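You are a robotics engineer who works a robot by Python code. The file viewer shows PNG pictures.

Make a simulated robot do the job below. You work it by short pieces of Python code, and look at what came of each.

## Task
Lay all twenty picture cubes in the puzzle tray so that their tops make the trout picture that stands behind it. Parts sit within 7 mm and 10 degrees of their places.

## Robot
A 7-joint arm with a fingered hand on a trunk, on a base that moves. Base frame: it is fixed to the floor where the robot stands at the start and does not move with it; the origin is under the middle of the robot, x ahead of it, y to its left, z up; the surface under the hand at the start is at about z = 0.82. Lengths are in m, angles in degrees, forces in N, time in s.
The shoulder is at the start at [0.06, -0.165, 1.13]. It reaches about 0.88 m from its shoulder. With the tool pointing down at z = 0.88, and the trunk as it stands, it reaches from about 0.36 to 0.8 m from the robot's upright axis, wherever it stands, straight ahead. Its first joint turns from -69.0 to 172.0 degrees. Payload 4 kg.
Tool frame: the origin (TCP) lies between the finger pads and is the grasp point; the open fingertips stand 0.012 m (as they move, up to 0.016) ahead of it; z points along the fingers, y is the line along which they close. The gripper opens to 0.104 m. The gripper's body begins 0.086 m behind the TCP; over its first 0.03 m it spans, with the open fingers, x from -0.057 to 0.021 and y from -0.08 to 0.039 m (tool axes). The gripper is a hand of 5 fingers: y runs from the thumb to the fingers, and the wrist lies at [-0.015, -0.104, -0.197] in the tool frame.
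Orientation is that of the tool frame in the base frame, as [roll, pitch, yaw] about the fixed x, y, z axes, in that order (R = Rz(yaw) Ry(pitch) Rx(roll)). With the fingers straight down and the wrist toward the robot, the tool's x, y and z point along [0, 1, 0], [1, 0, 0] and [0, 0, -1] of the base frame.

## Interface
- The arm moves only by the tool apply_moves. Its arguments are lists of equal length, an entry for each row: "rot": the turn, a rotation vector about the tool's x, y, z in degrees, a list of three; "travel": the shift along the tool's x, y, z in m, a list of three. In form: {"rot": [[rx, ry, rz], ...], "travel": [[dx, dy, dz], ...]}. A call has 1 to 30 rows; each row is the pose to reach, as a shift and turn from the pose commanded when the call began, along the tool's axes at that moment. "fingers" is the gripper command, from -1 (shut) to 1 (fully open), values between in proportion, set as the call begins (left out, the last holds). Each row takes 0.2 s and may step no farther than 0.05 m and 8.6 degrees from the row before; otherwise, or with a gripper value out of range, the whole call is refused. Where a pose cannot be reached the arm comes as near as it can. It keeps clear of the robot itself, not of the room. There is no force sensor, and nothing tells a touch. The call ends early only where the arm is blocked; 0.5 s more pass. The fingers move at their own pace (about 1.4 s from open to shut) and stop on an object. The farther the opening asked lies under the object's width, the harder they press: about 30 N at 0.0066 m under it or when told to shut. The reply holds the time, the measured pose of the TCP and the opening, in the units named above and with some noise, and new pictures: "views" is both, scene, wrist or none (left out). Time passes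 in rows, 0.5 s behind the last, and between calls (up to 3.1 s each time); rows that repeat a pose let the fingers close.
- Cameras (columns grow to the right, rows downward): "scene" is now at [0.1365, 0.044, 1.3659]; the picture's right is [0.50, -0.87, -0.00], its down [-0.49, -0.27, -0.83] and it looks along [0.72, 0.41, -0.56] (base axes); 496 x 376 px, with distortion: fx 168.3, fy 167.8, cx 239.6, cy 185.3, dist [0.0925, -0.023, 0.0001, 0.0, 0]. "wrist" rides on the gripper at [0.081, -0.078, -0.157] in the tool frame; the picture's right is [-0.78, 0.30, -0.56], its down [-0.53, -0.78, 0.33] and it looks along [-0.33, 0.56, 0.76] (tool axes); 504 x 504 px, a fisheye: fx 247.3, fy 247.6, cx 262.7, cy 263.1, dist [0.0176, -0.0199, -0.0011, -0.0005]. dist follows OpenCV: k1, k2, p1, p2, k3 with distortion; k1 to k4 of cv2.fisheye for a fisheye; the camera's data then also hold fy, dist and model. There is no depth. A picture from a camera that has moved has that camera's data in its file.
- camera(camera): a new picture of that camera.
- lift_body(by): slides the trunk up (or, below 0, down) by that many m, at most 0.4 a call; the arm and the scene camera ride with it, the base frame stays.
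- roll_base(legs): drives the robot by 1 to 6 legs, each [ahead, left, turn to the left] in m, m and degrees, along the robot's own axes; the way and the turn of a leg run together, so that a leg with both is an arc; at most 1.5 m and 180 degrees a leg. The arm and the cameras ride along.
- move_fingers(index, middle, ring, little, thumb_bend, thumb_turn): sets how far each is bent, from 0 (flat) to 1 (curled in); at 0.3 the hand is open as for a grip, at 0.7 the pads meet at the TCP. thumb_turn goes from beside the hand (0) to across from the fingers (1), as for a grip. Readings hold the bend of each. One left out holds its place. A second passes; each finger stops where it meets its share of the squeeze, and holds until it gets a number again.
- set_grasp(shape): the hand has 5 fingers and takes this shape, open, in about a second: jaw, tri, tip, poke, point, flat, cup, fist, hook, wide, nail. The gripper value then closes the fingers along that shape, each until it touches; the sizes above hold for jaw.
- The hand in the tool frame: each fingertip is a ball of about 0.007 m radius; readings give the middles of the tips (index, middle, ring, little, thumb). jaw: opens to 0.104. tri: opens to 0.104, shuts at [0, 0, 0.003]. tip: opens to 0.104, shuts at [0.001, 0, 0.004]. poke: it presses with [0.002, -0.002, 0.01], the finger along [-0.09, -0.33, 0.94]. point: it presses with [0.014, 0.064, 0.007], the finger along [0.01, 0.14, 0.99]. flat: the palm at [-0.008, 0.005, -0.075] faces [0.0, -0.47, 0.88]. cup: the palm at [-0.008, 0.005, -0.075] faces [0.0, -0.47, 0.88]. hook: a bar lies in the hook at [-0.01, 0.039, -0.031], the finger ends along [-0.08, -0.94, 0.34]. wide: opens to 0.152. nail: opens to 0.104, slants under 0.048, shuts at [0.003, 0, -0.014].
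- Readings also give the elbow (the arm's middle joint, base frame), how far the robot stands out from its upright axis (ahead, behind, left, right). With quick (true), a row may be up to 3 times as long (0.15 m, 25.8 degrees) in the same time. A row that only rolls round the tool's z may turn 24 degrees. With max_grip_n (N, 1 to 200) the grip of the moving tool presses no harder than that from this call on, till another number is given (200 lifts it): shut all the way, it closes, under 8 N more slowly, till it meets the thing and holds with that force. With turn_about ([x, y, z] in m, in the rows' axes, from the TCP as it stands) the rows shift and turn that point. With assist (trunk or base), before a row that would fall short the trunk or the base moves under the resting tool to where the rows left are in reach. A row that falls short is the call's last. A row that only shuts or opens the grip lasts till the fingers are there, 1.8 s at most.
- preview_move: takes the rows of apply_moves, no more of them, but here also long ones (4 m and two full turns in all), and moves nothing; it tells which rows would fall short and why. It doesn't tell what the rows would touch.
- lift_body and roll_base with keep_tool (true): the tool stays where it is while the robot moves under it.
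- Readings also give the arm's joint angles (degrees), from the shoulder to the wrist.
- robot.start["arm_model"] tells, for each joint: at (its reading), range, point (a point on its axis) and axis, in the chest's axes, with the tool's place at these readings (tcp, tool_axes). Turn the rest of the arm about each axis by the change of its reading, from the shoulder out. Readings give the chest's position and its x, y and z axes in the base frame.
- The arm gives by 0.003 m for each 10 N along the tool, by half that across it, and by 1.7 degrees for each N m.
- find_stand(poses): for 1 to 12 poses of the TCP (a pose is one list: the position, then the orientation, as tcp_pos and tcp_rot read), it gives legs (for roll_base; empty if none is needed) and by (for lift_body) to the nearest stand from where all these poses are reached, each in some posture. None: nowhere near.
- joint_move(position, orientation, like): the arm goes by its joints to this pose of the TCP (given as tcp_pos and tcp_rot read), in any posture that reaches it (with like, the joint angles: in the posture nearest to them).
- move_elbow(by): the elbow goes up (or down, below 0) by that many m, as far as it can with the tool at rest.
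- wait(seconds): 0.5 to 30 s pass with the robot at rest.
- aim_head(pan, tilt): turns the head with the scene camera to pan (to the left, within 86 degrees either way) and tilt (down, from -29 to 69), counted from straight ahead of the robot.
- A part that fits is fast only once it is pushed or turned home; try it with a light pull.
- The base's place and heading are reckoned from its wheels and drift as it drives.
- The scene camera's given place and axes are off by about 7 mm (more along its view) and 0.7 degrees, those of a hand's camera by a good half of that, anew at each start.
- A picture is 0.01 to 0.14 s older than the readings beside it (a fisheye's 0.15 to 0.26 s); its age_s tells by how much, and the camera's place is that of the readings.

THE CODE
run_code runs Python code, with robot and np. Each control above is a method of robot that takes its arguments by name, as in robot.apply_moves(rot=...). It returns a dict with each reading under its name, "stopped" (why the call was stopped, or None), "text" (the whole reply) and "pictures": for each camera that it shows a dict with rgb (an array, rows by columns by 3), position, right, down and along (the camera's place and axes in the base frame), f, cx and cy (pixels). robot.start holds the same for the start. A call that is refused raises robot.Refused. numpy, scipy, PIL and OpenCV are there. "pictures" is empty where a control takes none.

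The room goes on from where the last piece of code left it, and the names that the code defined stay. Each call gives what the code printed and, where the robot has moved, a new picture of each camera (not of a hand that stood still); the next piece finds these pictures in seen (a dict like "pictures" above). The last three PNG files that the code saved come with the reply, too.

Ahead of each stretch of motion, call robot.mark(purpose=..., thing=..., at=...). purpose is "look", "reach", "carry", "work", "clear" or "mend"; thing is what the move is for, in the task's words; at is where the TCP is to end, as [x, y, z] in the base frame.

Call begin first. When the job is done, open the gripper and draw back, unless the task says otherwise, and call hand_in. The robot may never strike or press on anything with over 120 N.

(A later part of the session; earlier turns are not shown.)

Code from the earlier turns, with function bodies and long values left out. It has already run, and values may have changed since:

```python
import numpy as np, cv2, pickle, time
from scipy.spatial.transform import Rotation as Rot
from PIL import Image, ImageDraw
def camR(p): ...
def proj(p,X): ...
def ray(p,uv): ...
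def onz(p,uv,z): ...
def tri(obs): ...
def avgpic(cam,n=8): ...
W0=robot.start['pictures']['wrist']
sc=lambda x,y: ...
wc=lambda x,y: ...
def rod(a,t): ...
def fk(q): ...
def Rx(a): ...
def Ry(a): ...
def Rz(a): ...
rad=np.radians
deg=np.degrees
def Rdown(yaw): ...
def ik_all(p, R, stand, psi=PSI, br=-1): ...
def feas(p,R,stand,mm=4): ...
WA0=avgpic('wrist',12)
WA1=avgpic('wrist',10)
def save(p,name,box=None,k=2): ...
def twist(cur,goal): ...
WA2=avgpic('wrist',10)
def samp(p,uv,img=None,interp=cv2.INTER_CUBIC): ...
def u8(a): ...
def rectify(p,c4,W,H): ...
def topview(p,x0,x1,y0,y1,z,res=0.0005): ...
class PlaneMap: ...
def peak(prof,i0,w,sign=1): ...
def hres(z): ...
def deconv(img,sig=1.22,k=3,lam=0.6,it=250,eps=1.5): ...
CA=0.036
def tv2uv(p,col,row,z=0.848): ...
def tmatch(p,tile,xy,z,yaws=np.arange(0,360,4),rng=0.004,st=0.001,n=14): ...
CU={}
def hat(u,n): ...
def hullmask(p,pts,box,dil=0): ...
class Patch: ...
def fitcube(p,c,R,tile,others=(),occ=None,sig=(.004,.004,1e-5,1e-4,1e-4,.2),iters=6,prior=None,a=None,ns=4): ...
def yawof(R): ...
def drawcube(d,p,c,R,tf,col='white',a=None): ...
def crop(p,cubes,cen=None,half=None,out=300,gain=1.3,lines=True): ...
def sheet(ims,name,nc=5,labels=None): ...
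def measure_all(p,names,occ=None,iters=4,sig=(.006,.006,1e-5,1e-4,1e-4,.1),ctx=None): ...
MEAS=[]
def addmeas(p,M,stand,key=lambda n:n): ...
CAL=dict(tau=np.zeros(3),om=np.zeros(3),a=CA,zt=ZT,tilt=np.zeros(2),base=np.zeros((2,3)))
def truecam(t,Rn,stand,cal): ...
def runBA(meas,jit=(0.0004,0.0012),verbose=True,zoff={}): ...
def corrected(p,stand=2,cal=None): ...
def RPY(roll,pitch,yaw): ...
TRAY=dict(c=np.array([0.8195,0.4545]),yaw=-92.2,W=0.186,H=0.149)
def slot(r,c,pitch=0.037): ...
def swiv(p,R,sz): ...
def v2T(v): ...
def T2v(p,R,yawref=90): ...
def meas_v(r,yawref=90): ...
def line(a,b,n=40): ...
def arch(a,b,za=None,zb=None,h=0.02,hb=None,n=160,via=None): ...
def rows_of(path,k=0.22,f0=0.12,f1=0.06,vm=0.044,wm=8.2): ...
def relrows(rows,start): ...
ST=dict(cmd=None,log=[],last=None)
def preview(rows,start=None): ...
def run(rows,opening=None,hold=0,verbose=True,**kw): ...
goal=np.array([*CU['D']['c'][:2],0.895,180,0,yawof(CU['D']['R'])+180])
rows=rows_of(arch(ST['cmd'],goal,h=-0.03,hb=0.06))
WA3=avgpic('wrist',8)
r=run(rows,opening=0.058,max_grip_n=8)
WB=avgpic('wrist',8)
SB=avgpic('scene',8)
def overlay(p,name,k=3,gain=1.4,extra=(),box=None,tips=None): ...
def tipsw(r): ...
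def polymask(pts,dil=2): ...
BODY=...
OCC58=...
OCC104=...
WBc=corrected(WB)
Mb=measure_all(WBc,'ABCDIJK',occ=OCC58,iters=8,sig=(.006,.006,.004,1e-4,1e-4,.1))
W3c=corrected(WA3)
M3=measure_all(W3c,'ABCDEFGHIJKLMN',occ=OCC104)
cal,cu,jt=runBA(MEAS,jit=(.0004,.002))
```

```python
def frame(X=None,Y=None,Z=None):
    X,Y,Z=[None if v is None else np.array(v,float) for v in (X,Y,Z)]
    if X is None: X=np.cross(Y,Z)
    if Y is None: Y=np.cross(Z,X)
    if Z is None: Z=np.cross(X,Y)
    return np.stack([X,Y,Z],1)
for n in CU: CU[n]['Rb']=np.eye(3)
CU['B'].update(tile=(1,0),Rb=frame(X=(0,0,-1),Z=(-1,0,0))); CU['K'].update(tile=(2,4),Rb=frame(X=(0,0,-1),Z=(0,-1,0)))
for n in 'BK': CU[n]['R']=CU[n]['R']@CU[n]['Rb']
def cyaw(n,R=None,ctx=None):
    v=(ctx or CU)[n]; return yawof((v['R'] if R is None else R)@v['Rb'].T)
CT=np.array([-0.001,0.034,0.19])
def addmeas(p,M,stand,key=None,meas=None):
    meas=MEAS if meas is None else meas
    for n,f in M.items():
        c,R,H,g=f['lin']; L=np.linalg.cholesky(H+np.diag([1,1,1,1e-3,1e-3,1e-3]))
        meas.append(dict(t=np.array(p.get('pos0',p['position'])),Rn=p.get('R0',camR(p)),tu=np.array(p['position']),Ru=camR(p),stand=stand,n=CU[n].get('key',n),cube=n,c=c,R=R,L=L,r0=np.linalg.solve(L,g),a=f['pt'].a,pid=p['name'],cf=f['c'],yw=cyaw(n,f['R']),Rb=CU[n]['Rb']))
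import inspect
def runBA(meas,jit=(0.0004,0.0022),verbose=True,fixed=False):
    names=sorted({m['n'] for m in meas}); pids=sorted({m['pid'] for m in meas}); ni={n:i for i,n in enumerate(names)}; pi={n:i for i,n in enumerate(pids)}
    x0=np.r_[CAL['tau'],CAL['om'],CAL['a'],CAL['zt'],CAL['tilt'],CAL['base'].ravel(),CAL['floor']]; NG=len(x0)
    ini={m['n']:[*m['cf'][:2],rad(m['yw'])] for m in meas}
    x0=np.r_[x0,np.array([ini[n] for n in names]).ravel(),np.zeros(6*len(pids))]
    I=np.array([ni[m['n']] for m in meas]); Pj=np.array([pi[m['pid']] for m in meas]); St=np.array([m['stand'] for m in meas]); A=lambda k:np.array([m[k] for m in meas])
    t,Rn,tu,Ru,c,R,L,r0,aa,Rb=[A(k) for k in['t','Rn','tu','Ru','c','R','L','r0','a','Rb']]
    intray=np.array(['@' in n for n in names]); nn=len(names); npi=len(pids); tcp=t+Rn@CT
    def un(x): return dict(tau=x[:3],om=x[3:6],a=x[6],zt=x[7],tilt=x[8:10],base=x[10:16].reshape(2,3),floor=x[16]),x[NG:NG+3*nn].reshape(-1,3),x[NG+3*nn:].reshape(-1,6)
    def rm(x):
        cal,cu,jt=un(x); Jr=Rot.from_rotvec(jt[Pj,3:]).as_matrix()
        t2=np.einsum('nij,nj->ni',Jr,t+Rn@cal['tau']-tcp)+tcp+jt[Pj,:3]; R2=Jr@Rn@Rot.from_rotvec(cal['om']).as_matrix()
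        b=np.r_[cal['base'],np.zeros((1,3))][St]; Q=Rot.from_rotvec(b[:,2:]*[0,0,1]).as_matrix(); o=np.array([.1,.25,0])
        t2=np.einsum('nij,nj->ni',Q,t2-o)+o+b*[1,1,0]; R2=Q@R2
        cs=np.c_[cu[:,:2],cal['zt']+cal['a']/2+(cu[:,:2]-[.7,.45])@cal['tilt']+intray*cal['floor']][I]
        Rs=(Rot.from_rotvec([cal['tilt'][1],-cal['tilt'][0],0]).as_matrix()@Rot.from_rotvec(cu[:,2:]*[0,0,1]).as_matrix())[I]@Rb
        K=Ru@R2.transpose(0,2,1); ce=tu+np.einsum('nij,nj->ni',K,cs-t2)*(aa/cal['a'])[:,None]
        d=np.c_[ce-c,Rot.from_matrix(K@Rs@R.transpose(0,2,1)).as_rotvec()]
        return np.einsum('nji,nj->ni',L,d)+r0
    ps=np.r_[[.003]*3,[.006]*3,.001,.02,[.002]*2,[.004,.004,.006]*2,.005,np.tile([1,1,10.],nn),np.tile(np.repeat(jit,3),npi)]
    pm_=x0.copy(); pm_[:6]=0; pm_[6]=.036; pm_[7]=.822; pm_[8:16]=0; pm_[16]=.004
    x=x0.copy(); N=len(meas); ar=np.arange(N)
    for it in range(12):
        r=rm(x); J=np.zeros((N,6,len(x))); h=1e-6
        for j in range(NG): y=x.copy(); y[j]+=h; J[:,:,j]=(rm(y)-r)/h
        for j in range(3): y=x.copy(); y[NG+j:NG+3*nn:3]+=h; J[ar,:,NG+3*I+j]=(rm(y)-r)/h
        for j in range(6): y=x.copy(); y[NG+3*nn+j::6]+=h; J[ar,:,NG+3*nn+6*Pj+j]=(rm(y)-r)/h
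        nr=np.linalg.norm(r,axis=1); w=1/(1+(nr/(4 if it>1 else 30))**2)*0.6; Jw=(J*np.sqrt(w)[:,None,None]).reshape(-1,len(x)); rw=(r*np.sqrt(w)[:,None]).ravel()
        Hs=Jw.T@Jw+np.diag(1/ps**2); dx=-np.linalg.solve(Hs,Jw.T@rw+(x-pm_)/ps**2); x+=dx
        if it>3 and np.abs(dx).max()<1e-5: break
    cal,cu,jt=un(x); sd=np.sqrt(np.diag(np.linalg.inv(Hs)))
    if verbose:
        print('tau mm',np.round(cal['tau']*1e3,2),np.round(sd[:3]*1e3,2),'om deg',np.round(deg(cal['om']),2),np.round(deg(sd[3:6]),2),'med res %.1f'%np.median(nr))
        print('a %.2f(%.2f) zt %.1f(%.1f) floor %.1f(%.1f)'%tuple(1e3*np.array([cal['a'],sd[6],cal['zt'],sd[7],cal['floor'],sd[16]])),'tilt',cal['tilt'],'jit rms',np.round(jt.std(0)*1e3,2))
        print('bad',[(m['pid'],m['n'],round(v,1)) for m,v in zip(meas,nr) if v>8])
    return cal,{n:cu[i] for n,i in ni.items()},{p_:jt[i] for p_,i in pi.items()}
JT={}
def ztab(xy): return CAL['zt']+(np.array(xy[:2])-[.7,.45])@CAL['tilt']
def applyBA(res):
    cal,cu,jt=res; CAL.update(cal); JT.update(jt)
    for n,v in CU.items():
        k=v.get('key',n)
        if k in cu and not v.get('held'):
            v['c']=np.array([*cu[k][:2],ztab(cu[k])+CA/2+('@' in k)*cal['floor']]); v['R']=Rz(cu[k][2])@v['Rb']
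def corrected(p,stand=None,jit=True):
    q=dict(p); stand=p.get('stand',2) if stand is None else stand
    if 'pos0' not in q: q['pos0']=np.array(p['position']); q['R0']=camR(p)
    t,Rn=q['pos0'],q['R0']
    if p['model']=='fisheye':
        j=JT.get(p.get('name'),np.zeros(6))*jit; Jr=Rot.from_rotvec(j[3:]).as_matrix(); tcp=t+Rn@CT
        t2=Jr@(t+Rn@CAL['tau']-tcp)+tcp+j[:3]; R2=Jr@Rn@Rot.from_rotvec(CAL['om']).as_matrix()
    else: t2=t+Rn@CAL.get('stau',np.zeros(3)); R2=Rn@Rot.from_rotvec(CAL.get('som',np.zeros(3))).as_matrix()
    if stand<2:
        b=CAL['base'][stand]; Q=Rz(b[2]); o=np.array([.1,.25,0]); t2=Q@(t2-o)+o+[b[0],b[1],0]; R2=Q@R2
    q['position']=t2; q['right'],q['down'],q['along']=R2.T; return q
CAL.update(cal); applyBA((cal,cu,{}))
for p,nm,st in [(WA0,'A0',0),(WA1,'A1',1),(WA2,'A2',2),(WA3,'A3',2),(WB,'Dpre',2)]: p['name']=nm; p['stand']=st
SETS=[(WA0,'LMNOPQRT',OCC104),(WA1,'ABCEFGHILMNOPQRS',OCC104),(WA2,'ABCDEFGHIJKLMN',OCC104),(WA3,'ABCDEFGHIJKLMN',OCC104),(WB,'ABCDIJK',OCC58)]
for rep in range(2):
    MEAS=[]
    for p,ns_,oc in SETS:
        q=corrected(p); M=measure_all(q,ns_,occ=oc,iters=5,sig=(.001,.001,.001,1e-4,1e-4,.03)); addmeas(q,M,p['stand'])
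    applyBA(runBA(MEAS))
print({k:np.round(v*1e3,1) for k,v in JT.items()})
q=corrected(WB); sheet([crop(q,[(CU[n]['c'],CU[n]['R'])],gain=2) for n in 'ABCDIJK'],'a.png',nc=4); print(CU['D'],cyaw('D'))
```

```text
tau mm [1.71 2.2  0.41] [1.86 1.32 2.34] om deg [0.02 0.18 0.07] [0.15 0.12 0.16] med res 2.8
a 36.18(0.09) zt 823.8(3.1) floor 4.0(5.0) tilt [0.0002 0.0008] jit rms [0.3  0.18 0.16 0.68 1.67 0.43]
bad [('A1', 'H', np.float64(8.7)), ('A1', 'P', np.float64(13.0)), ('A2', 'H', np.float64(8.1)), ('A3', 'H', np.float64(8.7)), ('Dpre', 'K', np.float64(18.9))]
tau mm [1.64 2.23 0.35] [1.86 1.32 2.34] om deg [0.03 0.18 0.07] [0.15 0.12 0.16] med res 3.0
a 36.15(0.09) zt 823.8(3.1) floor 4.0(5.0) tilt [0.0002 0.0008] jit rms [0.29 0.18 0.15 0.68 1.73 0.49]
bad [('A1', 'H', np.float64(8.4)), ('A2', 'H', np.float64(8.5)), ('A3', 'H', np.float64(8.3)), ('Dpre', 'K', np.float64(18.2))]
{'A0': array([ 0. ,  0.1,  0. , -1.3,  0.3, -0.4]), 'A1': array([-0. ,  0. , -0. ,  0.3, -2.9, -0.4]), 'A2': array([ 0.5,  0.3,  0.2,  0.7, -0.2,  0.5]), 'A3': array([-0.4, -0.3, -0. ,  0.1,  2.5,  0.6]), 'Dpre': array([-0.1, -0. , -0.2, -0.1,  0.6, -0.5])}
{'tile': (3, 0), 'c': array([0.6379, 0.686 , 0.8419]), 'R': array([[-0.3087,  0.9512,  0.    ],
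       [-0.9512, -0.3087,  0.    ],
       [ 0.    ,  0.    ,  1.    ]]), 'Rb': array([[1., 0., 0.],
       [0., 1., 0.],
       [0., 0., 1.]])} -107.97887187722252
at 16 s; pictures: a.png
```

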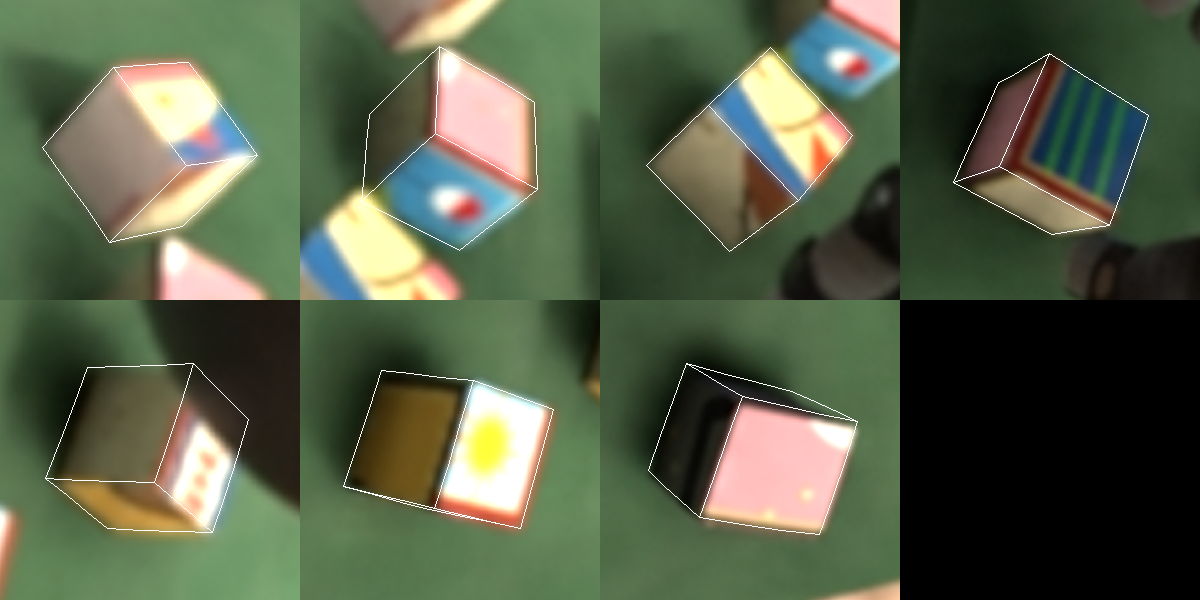

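```python
ST['cmd']=meas_v(ST['last']); ST['cmd'][3:5]=[180,0]
g=np.array([*CU['D']['c'][:2],CU['D']['c'][2]+.018-.006,180,0,cyaw('D')+180])
robot.mark(purpose='reach',thing='picture cube with the weeds (row 4, column 1)',at=g[:3].round(4).tolist())
r=run(rows_of(line(ST['cmd'],g)))
r=run([g],opening=0,max_grip_n=8); print(r['text'])
WC=avgpic('wrist',8); WC['name']='Dgrip'
overlay(corrected(WC),'w.png',k=6,gain=2.5,box=(170,200,400,420),tips=tipsw(r))
```

```text
t17.4 n4 err mm [ 0.7 -1.   0.5] deg [-0.1  0.1  0.3] w 0.0576 q [32.0, 16.7, -57.5, 96.0, -1.7, -106.8, 96.4] el [0.51 0.38 1.01] ch 1.2897
t19.9 n1 err mm [ 0.7 -0.9  0.9] deg [-0.1  0.   0.3] w 0.0 q [32.0, 16.7, -57.5, 96.0, -1.6, -106.8, 96.5] el [0.51 0.38 1.01] ch 1.2897
t: 19.9
tcp_pos: [0.6386, 0.6851, 0.8548]
tcp_rot: [179.9, 0.0, 72.3]
gripper_width: 0.0
shape: tri
bend: [0.7, 0.71, 0.95, 0.96, 0.7, 1.0]
fingertips: [[0.0087, 0.0039, 0.0043], [-0.0089, 0.0028, 0.0041], [-0.0244, -0.0066, -0.056], [-0.0356, -0.0084, -0.0614], [0.0004, -0.0063, 0.003]]
joint angles: [32.0, 16.7, -57.5, 96.0, -1.6, -106.8, 96.5]
elbow: [0.5062, 0.3847, 1.0149]
joints allow a turn about the tool's z of: [30.0, -270.0]
trunk travel left (down, up): [-0.785, 0.125]
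robot x, y, heading: [0.1727, 0.4782, 30.0]
stands out: [0.55, 0.24, 0.24, 0.321]
chest position: [0.1752, 0.4781, 1.2897]
chest axes: [[0.8665, 0.4992, -0.0022], [-0.4992, 0.8665, 0.0015], [0.0027, -0.0002, 1.0]]
head pan, tilt: [-25.0, 52.0]
at 20 s; pictures: scene, wrist, w.png
```

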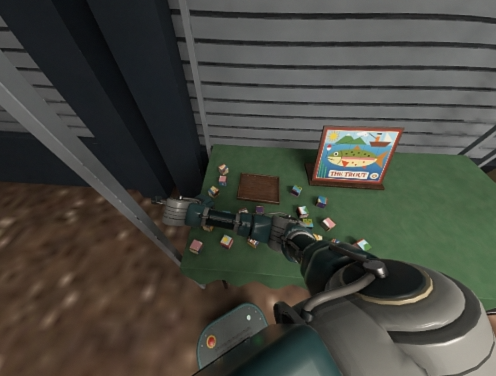

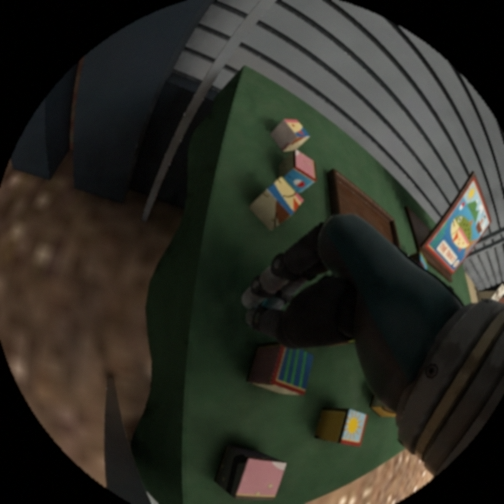

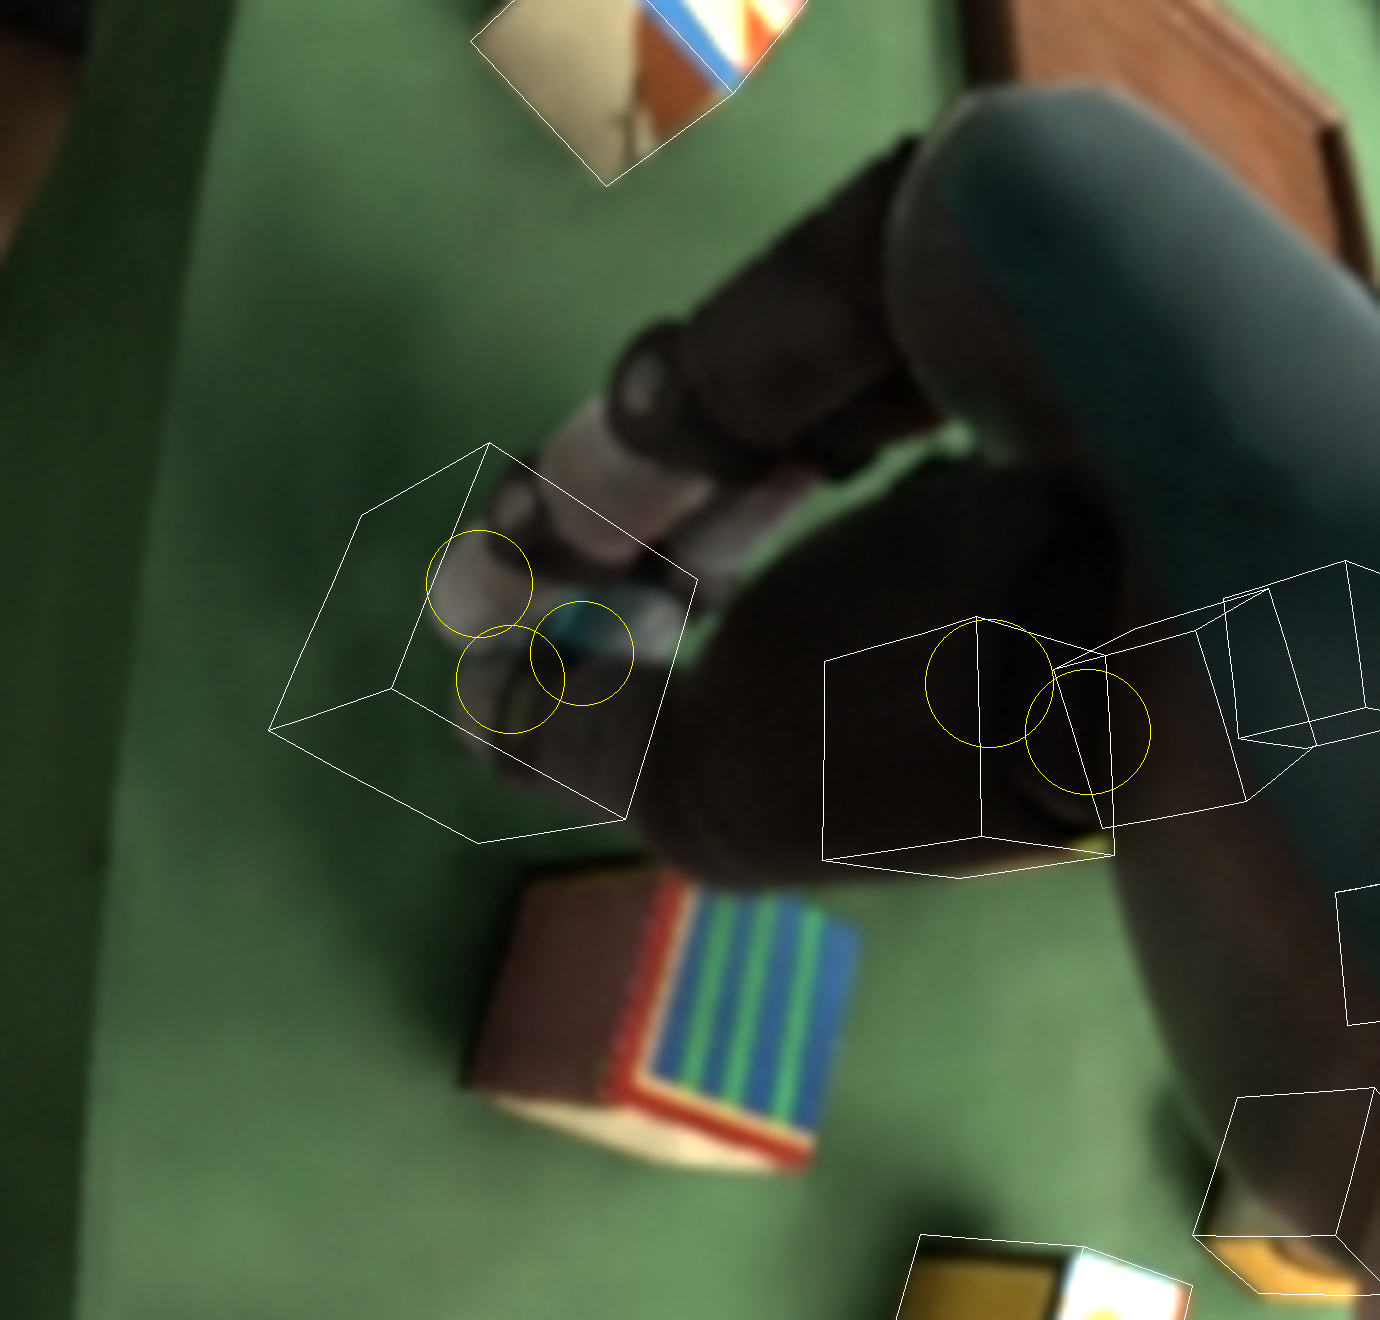

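```python
OCC0=polymask([(715,890),(750,820),(820,755),(965,660)]+BODY+[(870,1048),(820,1020),(740,980),(722,930)])
q=corrected(WC); X=onz(q,(170+745/6,200+1010/6),0.86); print(X)
b=tmatch(q,(3,0),X[:2],0.86,rng=0.006); print(b)
f=fitcube(q,np.array([b[1],b[2],0.842]),Rz(rad(b[3])),(3,0),occ=OCC0,sig=(.01,.01,.01,.1,.1,.1),iters=10)
print(f['c'],Rot.from_matrix(f['R']).as_euler('xyz',degrees=True),f['rms'],f['sd'])
p_,R_=v2T(meas_v(r)); print('in tool',(f['c']-p_)@R_)
Mc=measure_all(q,'ABCJK',occ=OCC0,iters=5,sig=(.001,.001,.001,1e-4,1e-4,.03))
for n,f_ in Mc.items(): print(n,(f_['c']-CU[n]['c'])*1e3,round(f_['rms'],1))
a=crop(q,[(f['c'],f['R'])],gain=2.5,out=600)
b_=Image.fromarray(u8((WB['rgb'][220:400,200:380]/255)**.6*330)).resize((600,600),Image.BICUBIC)
c_=Image.fromarray(u8((WC['rgb'][220:400,200:380]/255)**.6*330)).resize((600,600),Image.BICUBIC)
d_=Image.fromarray(u8((WA3['rgb'][220:400,200:380]/255)**.6*330)).resize((600,600),Image.BICUBIC)
sheet([a,b_,c_,d_],'a.png',nc=2)
```

```text
[0.5912 0.6536 0.86  ]
(np.float32(0.86914694), np.float64(0.5902444805395566), np.float64(0.6555826770349009), np.int64(252))
[0.5918 0.6559 0.8433] [   2.1657    0.5321 -106.0382] 2.727294167416815 [0.0001 0.0004 0.0005 0.0072 0.006  0.0052]
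in tool [-0.0421 -0.0357  0.0114]
A [-0.0039  0.8363 -1.3556] 3.0
B [ 0.3835  0.4917 -1.3845] 3.7
C [-0.7455  1.129  -0.3009] 3.5
J [-0.6732  0.2954 -0.7397] 3.5
K [-2.6945 -0.9009 -3.2517] 4.1
at 20 s; pictures: a.png
```

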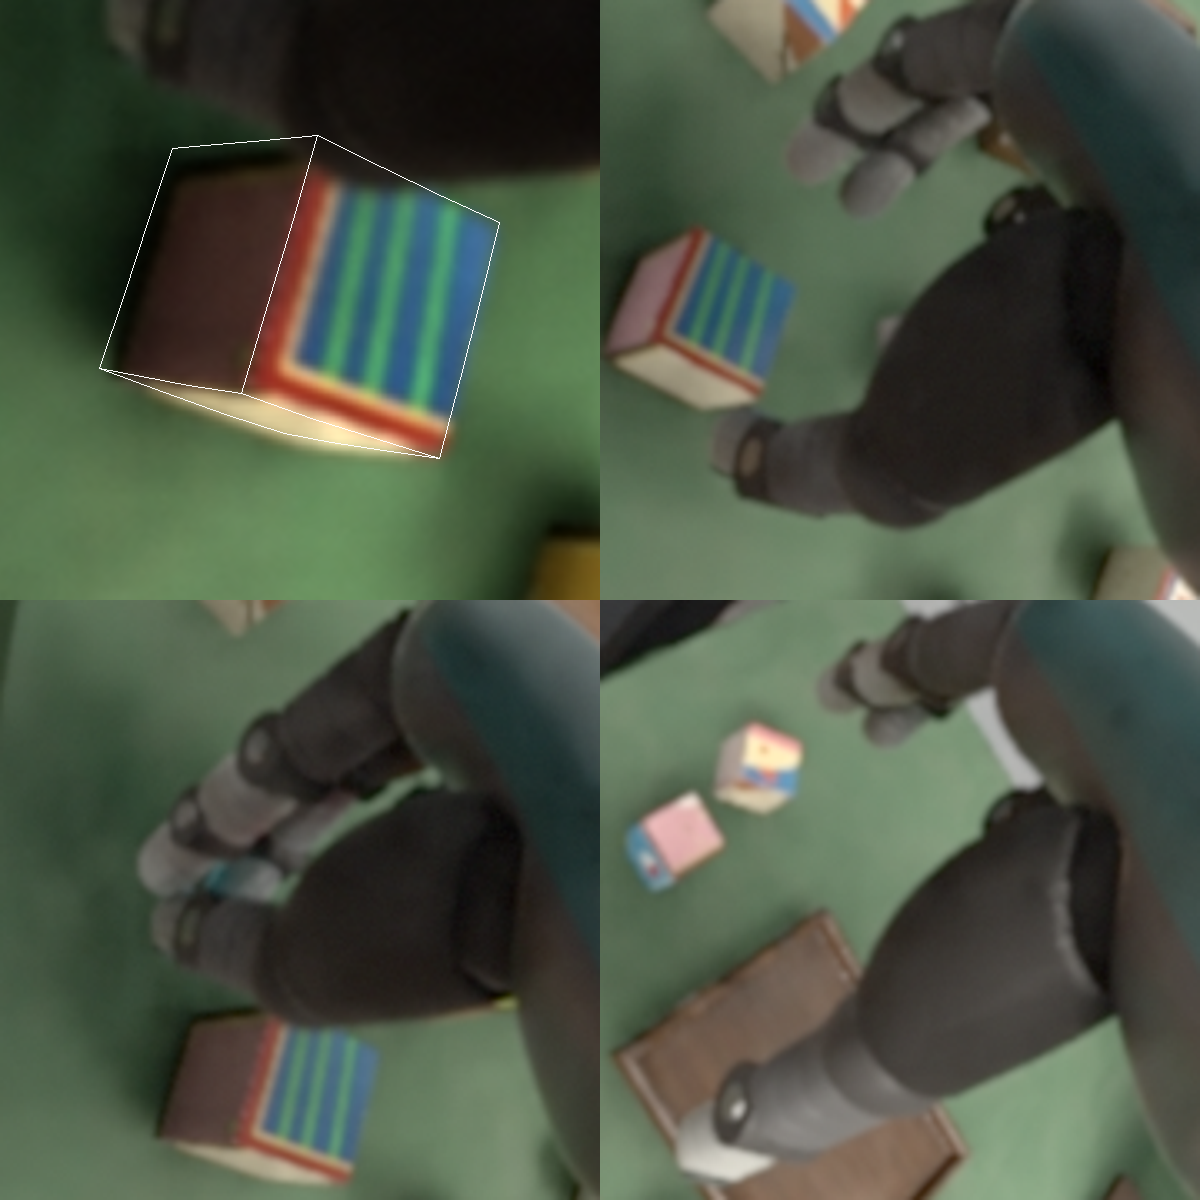

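```python
CU['D'].update(c=np.array([*f['c'][:2],0.842]),R=Rz(rad(yawof(f['R']))),key='D2')
Mc=measure_all(q,'ABCDJ',occ=OCC0,iters=5,sig=(.001,.001,.001,1e-4,1e-4,.03)); addmeas(q,Mc,2); applyBA(runBA(MEAS))
off=meas_v(ST['last'])-ST['cmd']; ST['cmd']=ST['cmd']+off*[.8,.8,.8,.5,.5,.7]
g=np.array([*CU['D']['c'][:2],CU['D']['c'][2]+.018-.011,180,0,cyaw('D')+180]); print(g)
robot.mark(purpose='mend',thing='picture cube with the weeds (row 4, column 1)',at=g[:3].round(4).tolist())
r=run(rows_of(arch(ST['cmd'],g,za=0.872,zb=0.878,h=0.022,hb=0.016),k=0.12),opening=0.056)
W1_=avgpic('wrist',6); W1_['name']='Dopen'; r1=r
def handcrop(p,r,cubes,out=700,half=62,gamma=.6,tips=True):
    q=corrected(p); P_,R_=v2T(meas_v(r)); uv=proj(q,P_+R_@[0,0,.006]); k=out/2/half
    g=np.stack(np.meshgrid(np.arange(out),np.arange(out)),-1)/k+uv-half
    im=Image.fromarray(u8((np.clip(samp(q,g),0,255)/255)**gamma*320)); d=ImageDraw.Draw(im); tf=lambda x:(x-uv+half)*k
    for c,R in cubes: drawcube(d,q,c,R,tf)
    if tips:
        for t in tipsw(r)[[0,1,4]]:
            u=tf(proj(q,t)); rr=q['f']*0.007/np.linalg.norm(t-q['position'])*k; d.ellipse([u[0]-rr,u[1]-rr,u[0]+rr,u[1]+rr],outline='yellow')
    return im
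handcrop(W1_,r,[(CU['D']['c'],CU['D']['R'])],out=900).save('a.png'); print(r['fingertips'],r['bend'])
```

```text
tau mm [1.63 2.09 0.37] [1.84 1.27 2.32] om deg [0.03 0.17 0.07] [0.14 0.11 0.16] med res 3.0
a 36.19(0.07) zt 823.0(3.1) floor 4.0(5.0) tilt [-0.0003  0.0006] jit rms [0.3  0.29 0.24 0.76 1.73 0.46]
bad [('A1', 'H', np.float64(8.3)), ('A2', 'H', np.float64(8.3)), ('A3', 'H', np.float64(8.1)), ('Dpre', 'K', np.float64(17.8))]
[  0.5915   0.6537   0.8482 180.       0.      73.3381]
t22.4 n10 err mm [-1.4  0.4 -0.2] deg [-0.1 -0.1 -0. ] w 0.055 q [26.0, 20.3, -59.6, 106.0, -4.3, -110.2, 99.1] el [0.49 0.35 1.  ] ch 1.289
[[0.0087, 0.0348, 0.0041], [-0.0089, 0.0354, 0.0043], [-0.0255, -0.0071, -0.0549], [-0.0356, -0.0084, -0.0614], [0.0007, -0.0364, 0.0026]] [0.48, 0.49, 0.95, 0.96, 0.5, 1.0]
at 22 s; pictures: scene, wrist, a.png
```

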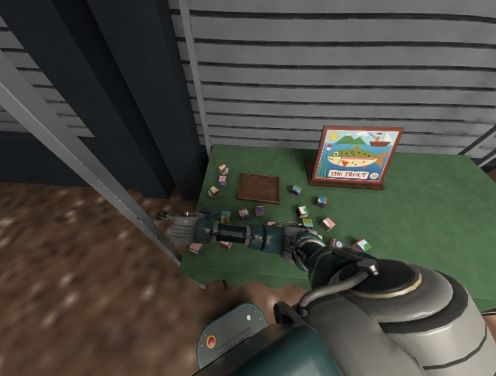

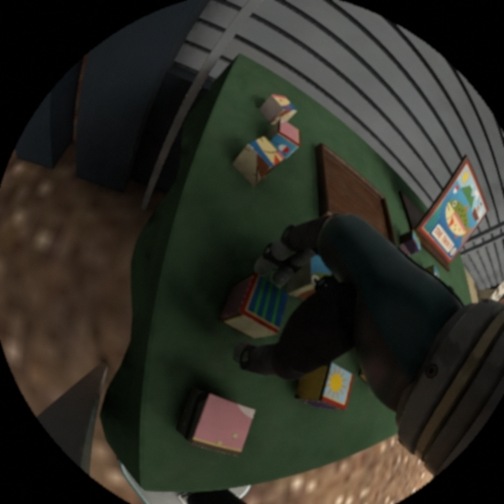

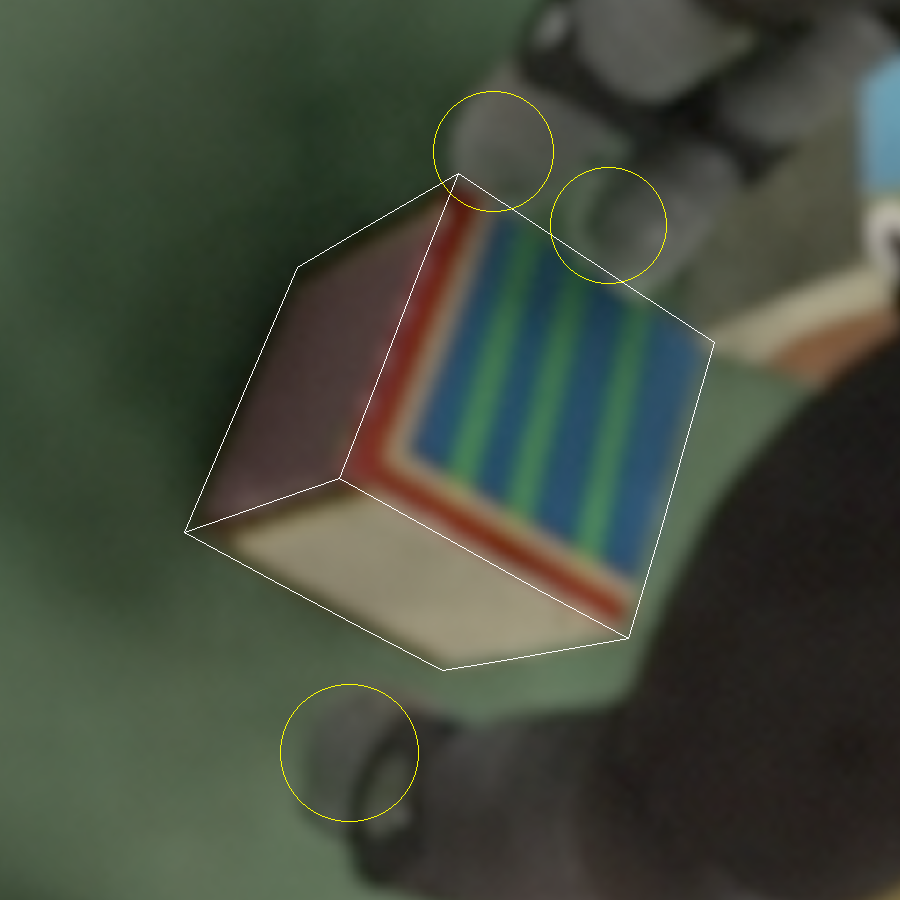

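```python
r=run([ST['cmd']],opening=0.034,max_grip_n=8); print(r['fingertips'],r['bend'])
W2_=avgpic('wrist',6); W2_['name']='Dclosed'; r2=r
handcrop(W2_,r,[(CU['D']['c'],CU['D']['R'])],out=900).save('a.png')
```

```text
t24.1 n1 err mm [-1.2  0.7 -0.3] deg [-0.1 -0.1 -0. ] w 0.0335 q [26.1, 20.3, -59.6, 106.0, -4.3, -110.2, 99.1] el [0.49 0.35 1.  ] ch 1.289
[[0.0078, 0.0228, 0.0041], [-0.0076, 0.023, 0.004], [-0.025, -0.0075, -0.0599], [-0.0361, -0.0075, -0.0649], [0.0002, -0.024, 0.0032]] [0.58, 0.58, 0.98, 0.99, 0.57, 1.0]
at 24 s; pictures: scene, wrist, a.png
```

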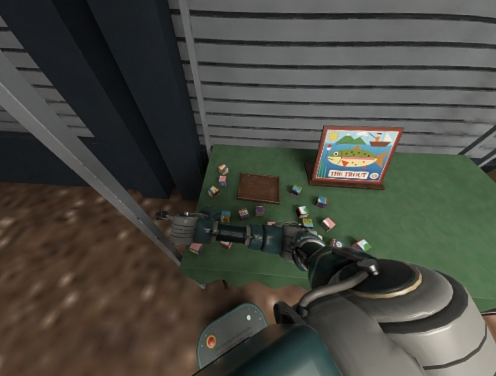

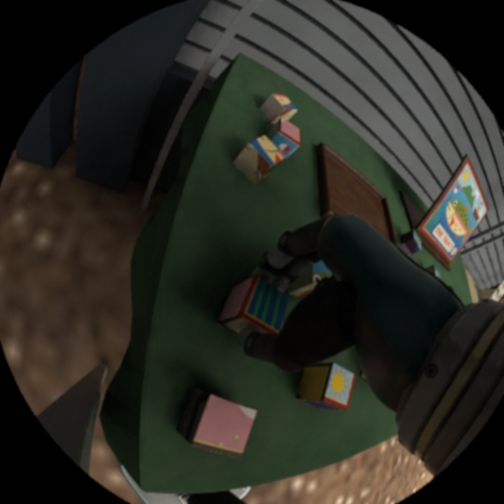

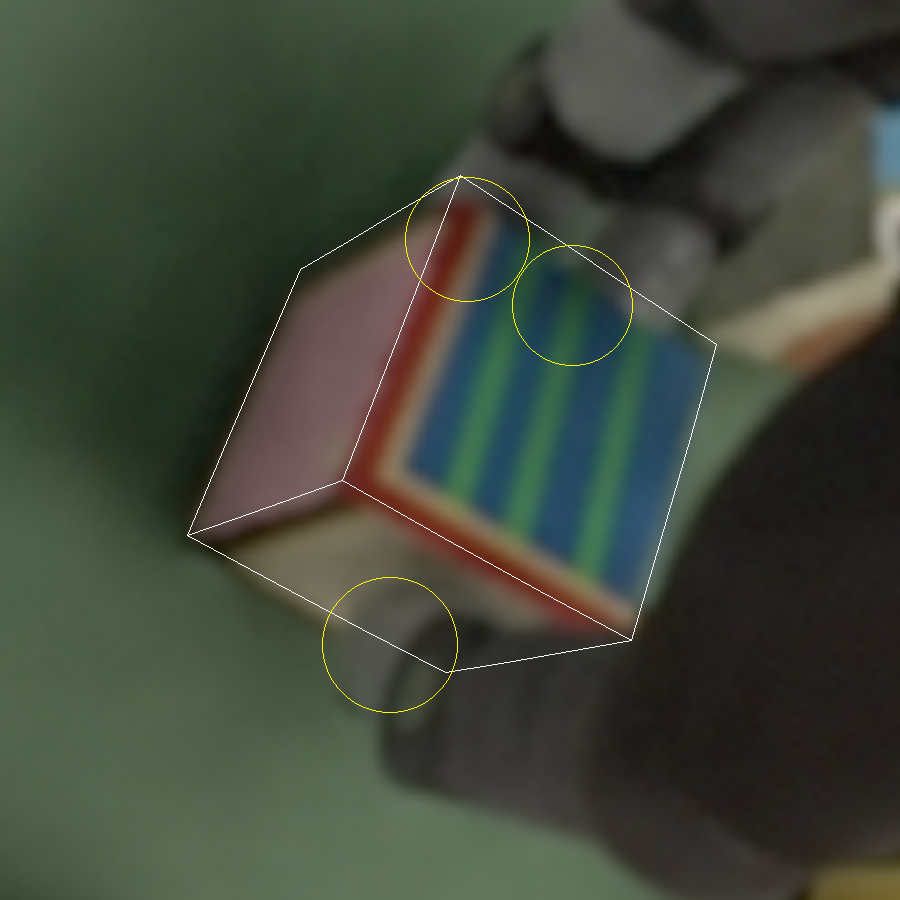

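```python
def c2p(pts,cen,half=62,out=900): return [((np.array(x)/(out/2/half)+cen-half)+.5)*3-.5 for x in pts]
q=corrected(W2_); P_,R_=v2T(meas_v(r2)); cen=proj(q,P_+R_@[0,0,.006]); print(cen)
OCC34=polymask(c2p([(445,185),(490,80),(560,0)],cen)+[(900,680)]+BODY+[(870,1110)]+c2p([(560,840),(385,775),(335,700),(335,630),(380,590),(470,612),(635,630),(700,480),(800,385),(700,350),(600,290),(500,215)],cen),dil=1)
OCC56=OCC58
def toolT(p):
    # corrected tool pose belonging to a wrist picture
    q=corrected(p); Rc=camR(q)@Rot.from_rotvec(CAL['om']).as_matrix().T; t=q['position']-Rc@CAL['tau']
    R=Rc@HE_R.T; return t-R@HE_t,R
P_,R_=v2T(meas_v(r2)); HE=[]
for p,rr in [(W1_,r1),(W2_,r2)]:
    P_,R_=v2T(meas_v(rr)); HE.append((R_.T@(p['position']-P_),R_.T@camR(p)))
P_,R_=v2T(meas_v(robot.start)); HE.append((R_.T@(W0['position']-P_),R_.T@camR(W0)))
for h in HE: print(h[0],h[1].ravel())
HE_t=np.mean([h[0] for h in HE],0); u,_,vt=np.linalg.svd(np.mean([h[1] for h in HE],0)); HE_R=u@vt
def inhand(p,c,R,tile,occ=None,sig=(.002,.002,.002,.04,.04,.04),others=(),iters=9):
    q=corrected(p); f=fitcube(q,c,R,tile,others=others,occ=OCC34 if occ is None else occ,sig=sig,iters=iters); P_,R_=toolT(p)
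    f['ct']=R_.T@(f['c']-P_); f['Rt']=R_.T@f['R']
    print('cube',f['c'],'rpy',np.round(Rot.from_matrix(f['R']).as_euler('xyz',degrees=True),1),'in tool mm',np.round(f['ct']*1e3,1),'rms %.1f'%f['rms'],'sd',np.round(f['sd']*[1e3,1e3,1e3,57,57,57],2))
    return f
f1=inhand(W1_,CU['D']['c'],CU['D']['R'],(3,0),occ=OCC58); f2=inhand(W2_,CU['D']['c'],CU['D']['R'],(3,0))
robot.mark(purpose='carry',thing='picture cube with the weeds (row 4, column 1)',at=(ST['cmd'][:3]+[0,0,.02]).round(4).tolist())
r=run(rows_of(line(ST['cmd'],ST['cmd']+[0,0,.02,0,0,0]))); print(r['fingertips'],r['bend'])
W3_=avgpic('wrist',6); W3_['name']='Dlift'; r3=r
f3=inhand(W3_,f2['c']+[0,0,.02],f2['R'],(3,0))
sheet([handcrop(W2_,r2,[(f2['c'],f2['R'])]),handcrop(W3_,r3,[(f3['c'],f3['R'])])],'a.png')
```

```text
[253.4463 308.6922]
[ 0.0812 -0.0765 -0.1574] [-0.7761 -0.5345 -0.3347  0.2967 -0.7777  0.5542 -0.5565  0.3307  0.7622]
[ 0.0812 -0.0765 -0.1574] [-0.7762 -0.5345 -0.3344  0.2965 -0.7776  0.5545 -0.5564  0.3313  0.7621]
[ 0.0819 -0.0782 -0.1574] [-0.776  -0.5353 -0.3336  0.2967 -0.7766  0.5557 -0.5566  0.3322  0.7615]
cube [0.5935 0.6526 0.8379] rpy [   1.6    0.8 -107.1] in tool mm [-0.2  3.3 10.1] rms 3.8 sd [0.18 0.39 0.58 0.51 0.34 0.39]
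cube [0.59   0.6532 0.8386] rpy [  -0.4   -0.8 -108.9] in tool mm [-1.  -0.4  9.2] rms 3.5 sd [0.23 0.28 0.49 0.43 0.5  0.32]
t25.2 n3 err mm [-1.9  2.2 -0.2] deg [-0.1 -0.1 -0. ] w 0.0324 q [27.7, 20.3, -59.6, 108.4, -3.0, -113.3, 98.7] el [0.49 0.36 1.01] ch 1.289
[[0.0096, 0.0243, 0.0031], [-0.0076, 0.023, 0.004], [-0.0248, -0.0062, -0.0574], [-0.0381, -0.0079, -0.0624], [0.0001, -0.026, 0.0037]] [0.58, 0.58, 0.97, 0.97, 0.58, 1.0]
cube [0.5887 0.6543 0.857 ] rpy [   2.6   -0.2 -107.3] in tool mm [-1.2 -0.5 10.8] rms 3.4 sd [0.25 0.4  0.61 0.5  0.49 0.38]
at 25 s; pictures: scene, wrist, a.png
```

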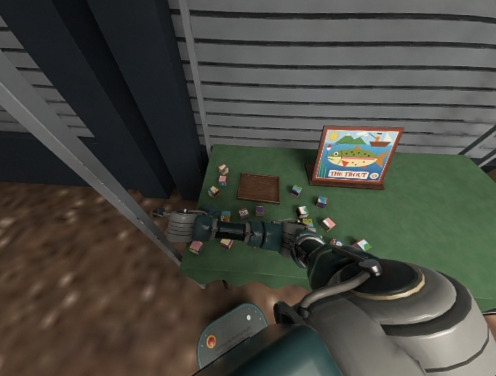

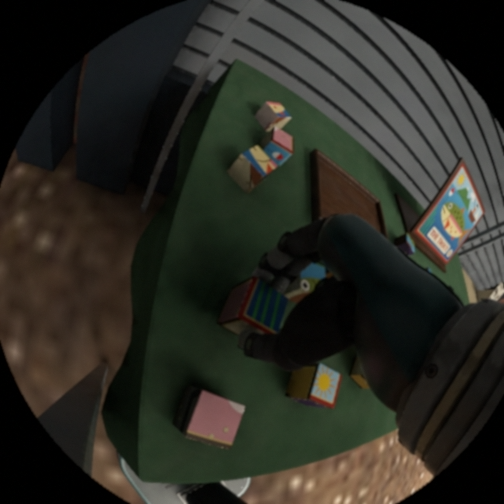

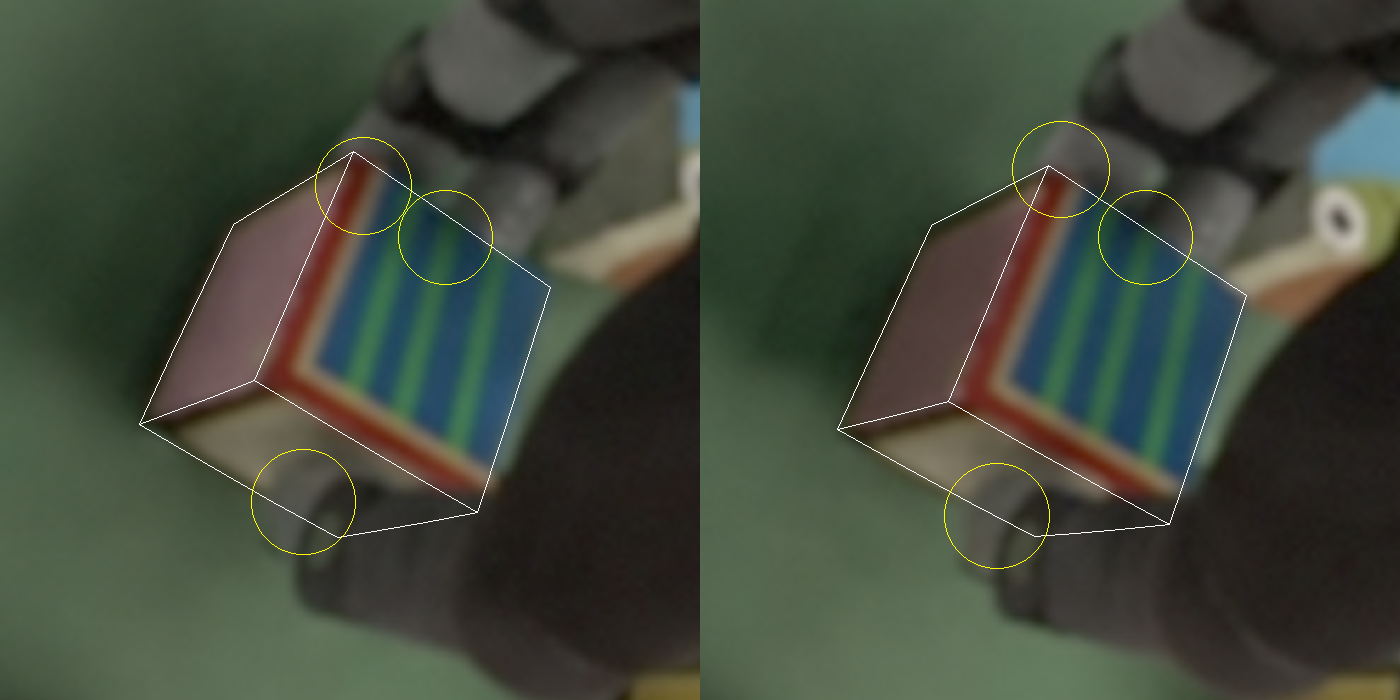

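```python
CU['D']['held']=True
for nm,p,i in [('WB',WB,0),('WC',WC,2),('W3',W3_,len(ST['log'])-1)]:
    P_,R_=v2T(ST['log'][i][1]); print(nm,R_.T@(p['position']-P_))
TRAY['c']=np.array([0.8215,0.4535])
s=slot(3,0)+[0.002,-0.002]
g=np.array([*s,0.876,180,0,TRAY['yaw']+180])
robot.mark(purpose='carry',thing='picture cube with the weeds (row 4, column 1)',at=[*s.round(4).tolist(),0.853])
r=run(rows_of(arch(ST['cmd'],g,za=0.897,zb=0.89,h=0.02,hb=0.03)))
W4_=avgpic('wrist',8); W4_['name']='Dabove'; r4=r
P_,R_=toolT(W4_); print(R_.T@(W4_['position']-v2T(meas_v(r))[0]))
f4=inhand(W4_,P_+R_@f3['ct'],R_@f3['Rt'],(3,0)); CU['D'].update(c=f4['c'],R=f4['R'])
def trayL(z,W,H,T=None):
    T=T or TRAY; c=np.array([[-1,-1],[1,-1],[1,1],[-1,1],[-1,-1]])*[W/2,H/2]@Rz(rad(T['yaw']))[:2,:2].T+T['c']
    c=np.concatenate([np.linspace(c[i],c[i+1],12) for i in range(4)]); return np.c_[c,np.full(len(c),z)]
overlay(corrected(W4_),'w.png',k=5,gain=2,box=(130,150,430,450))
```

```text
WB [ 0.0815 -0.0774 -0.157 ]
WC [ 0.0824 -0.0785 -0.1566]
W3 [ 0.0808 -0.0769 -0.1573]
t28.1 n12 err mm [-1.   1.2  0.1] deg [-0.1  0.  -0.2] w 0.0327 q [16.4, 32.6, -23.2, 102.7, 5.5, -83.4, 57.3] el [0.48 0.26 1.02] ch 1.2889
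[ 0.0817 -0.0769 -0.1566]
cube [0.7682 0.5294 0.8667] rpy [ -0.4  -3.1 -93.4] in tool mm [ 0.3 -2.   8.6] rms 4.1 sd [0.31 0.26 0.48 0.37 0.51 0.29]
at 28 s; pictures: scene, wrist, w.png
```

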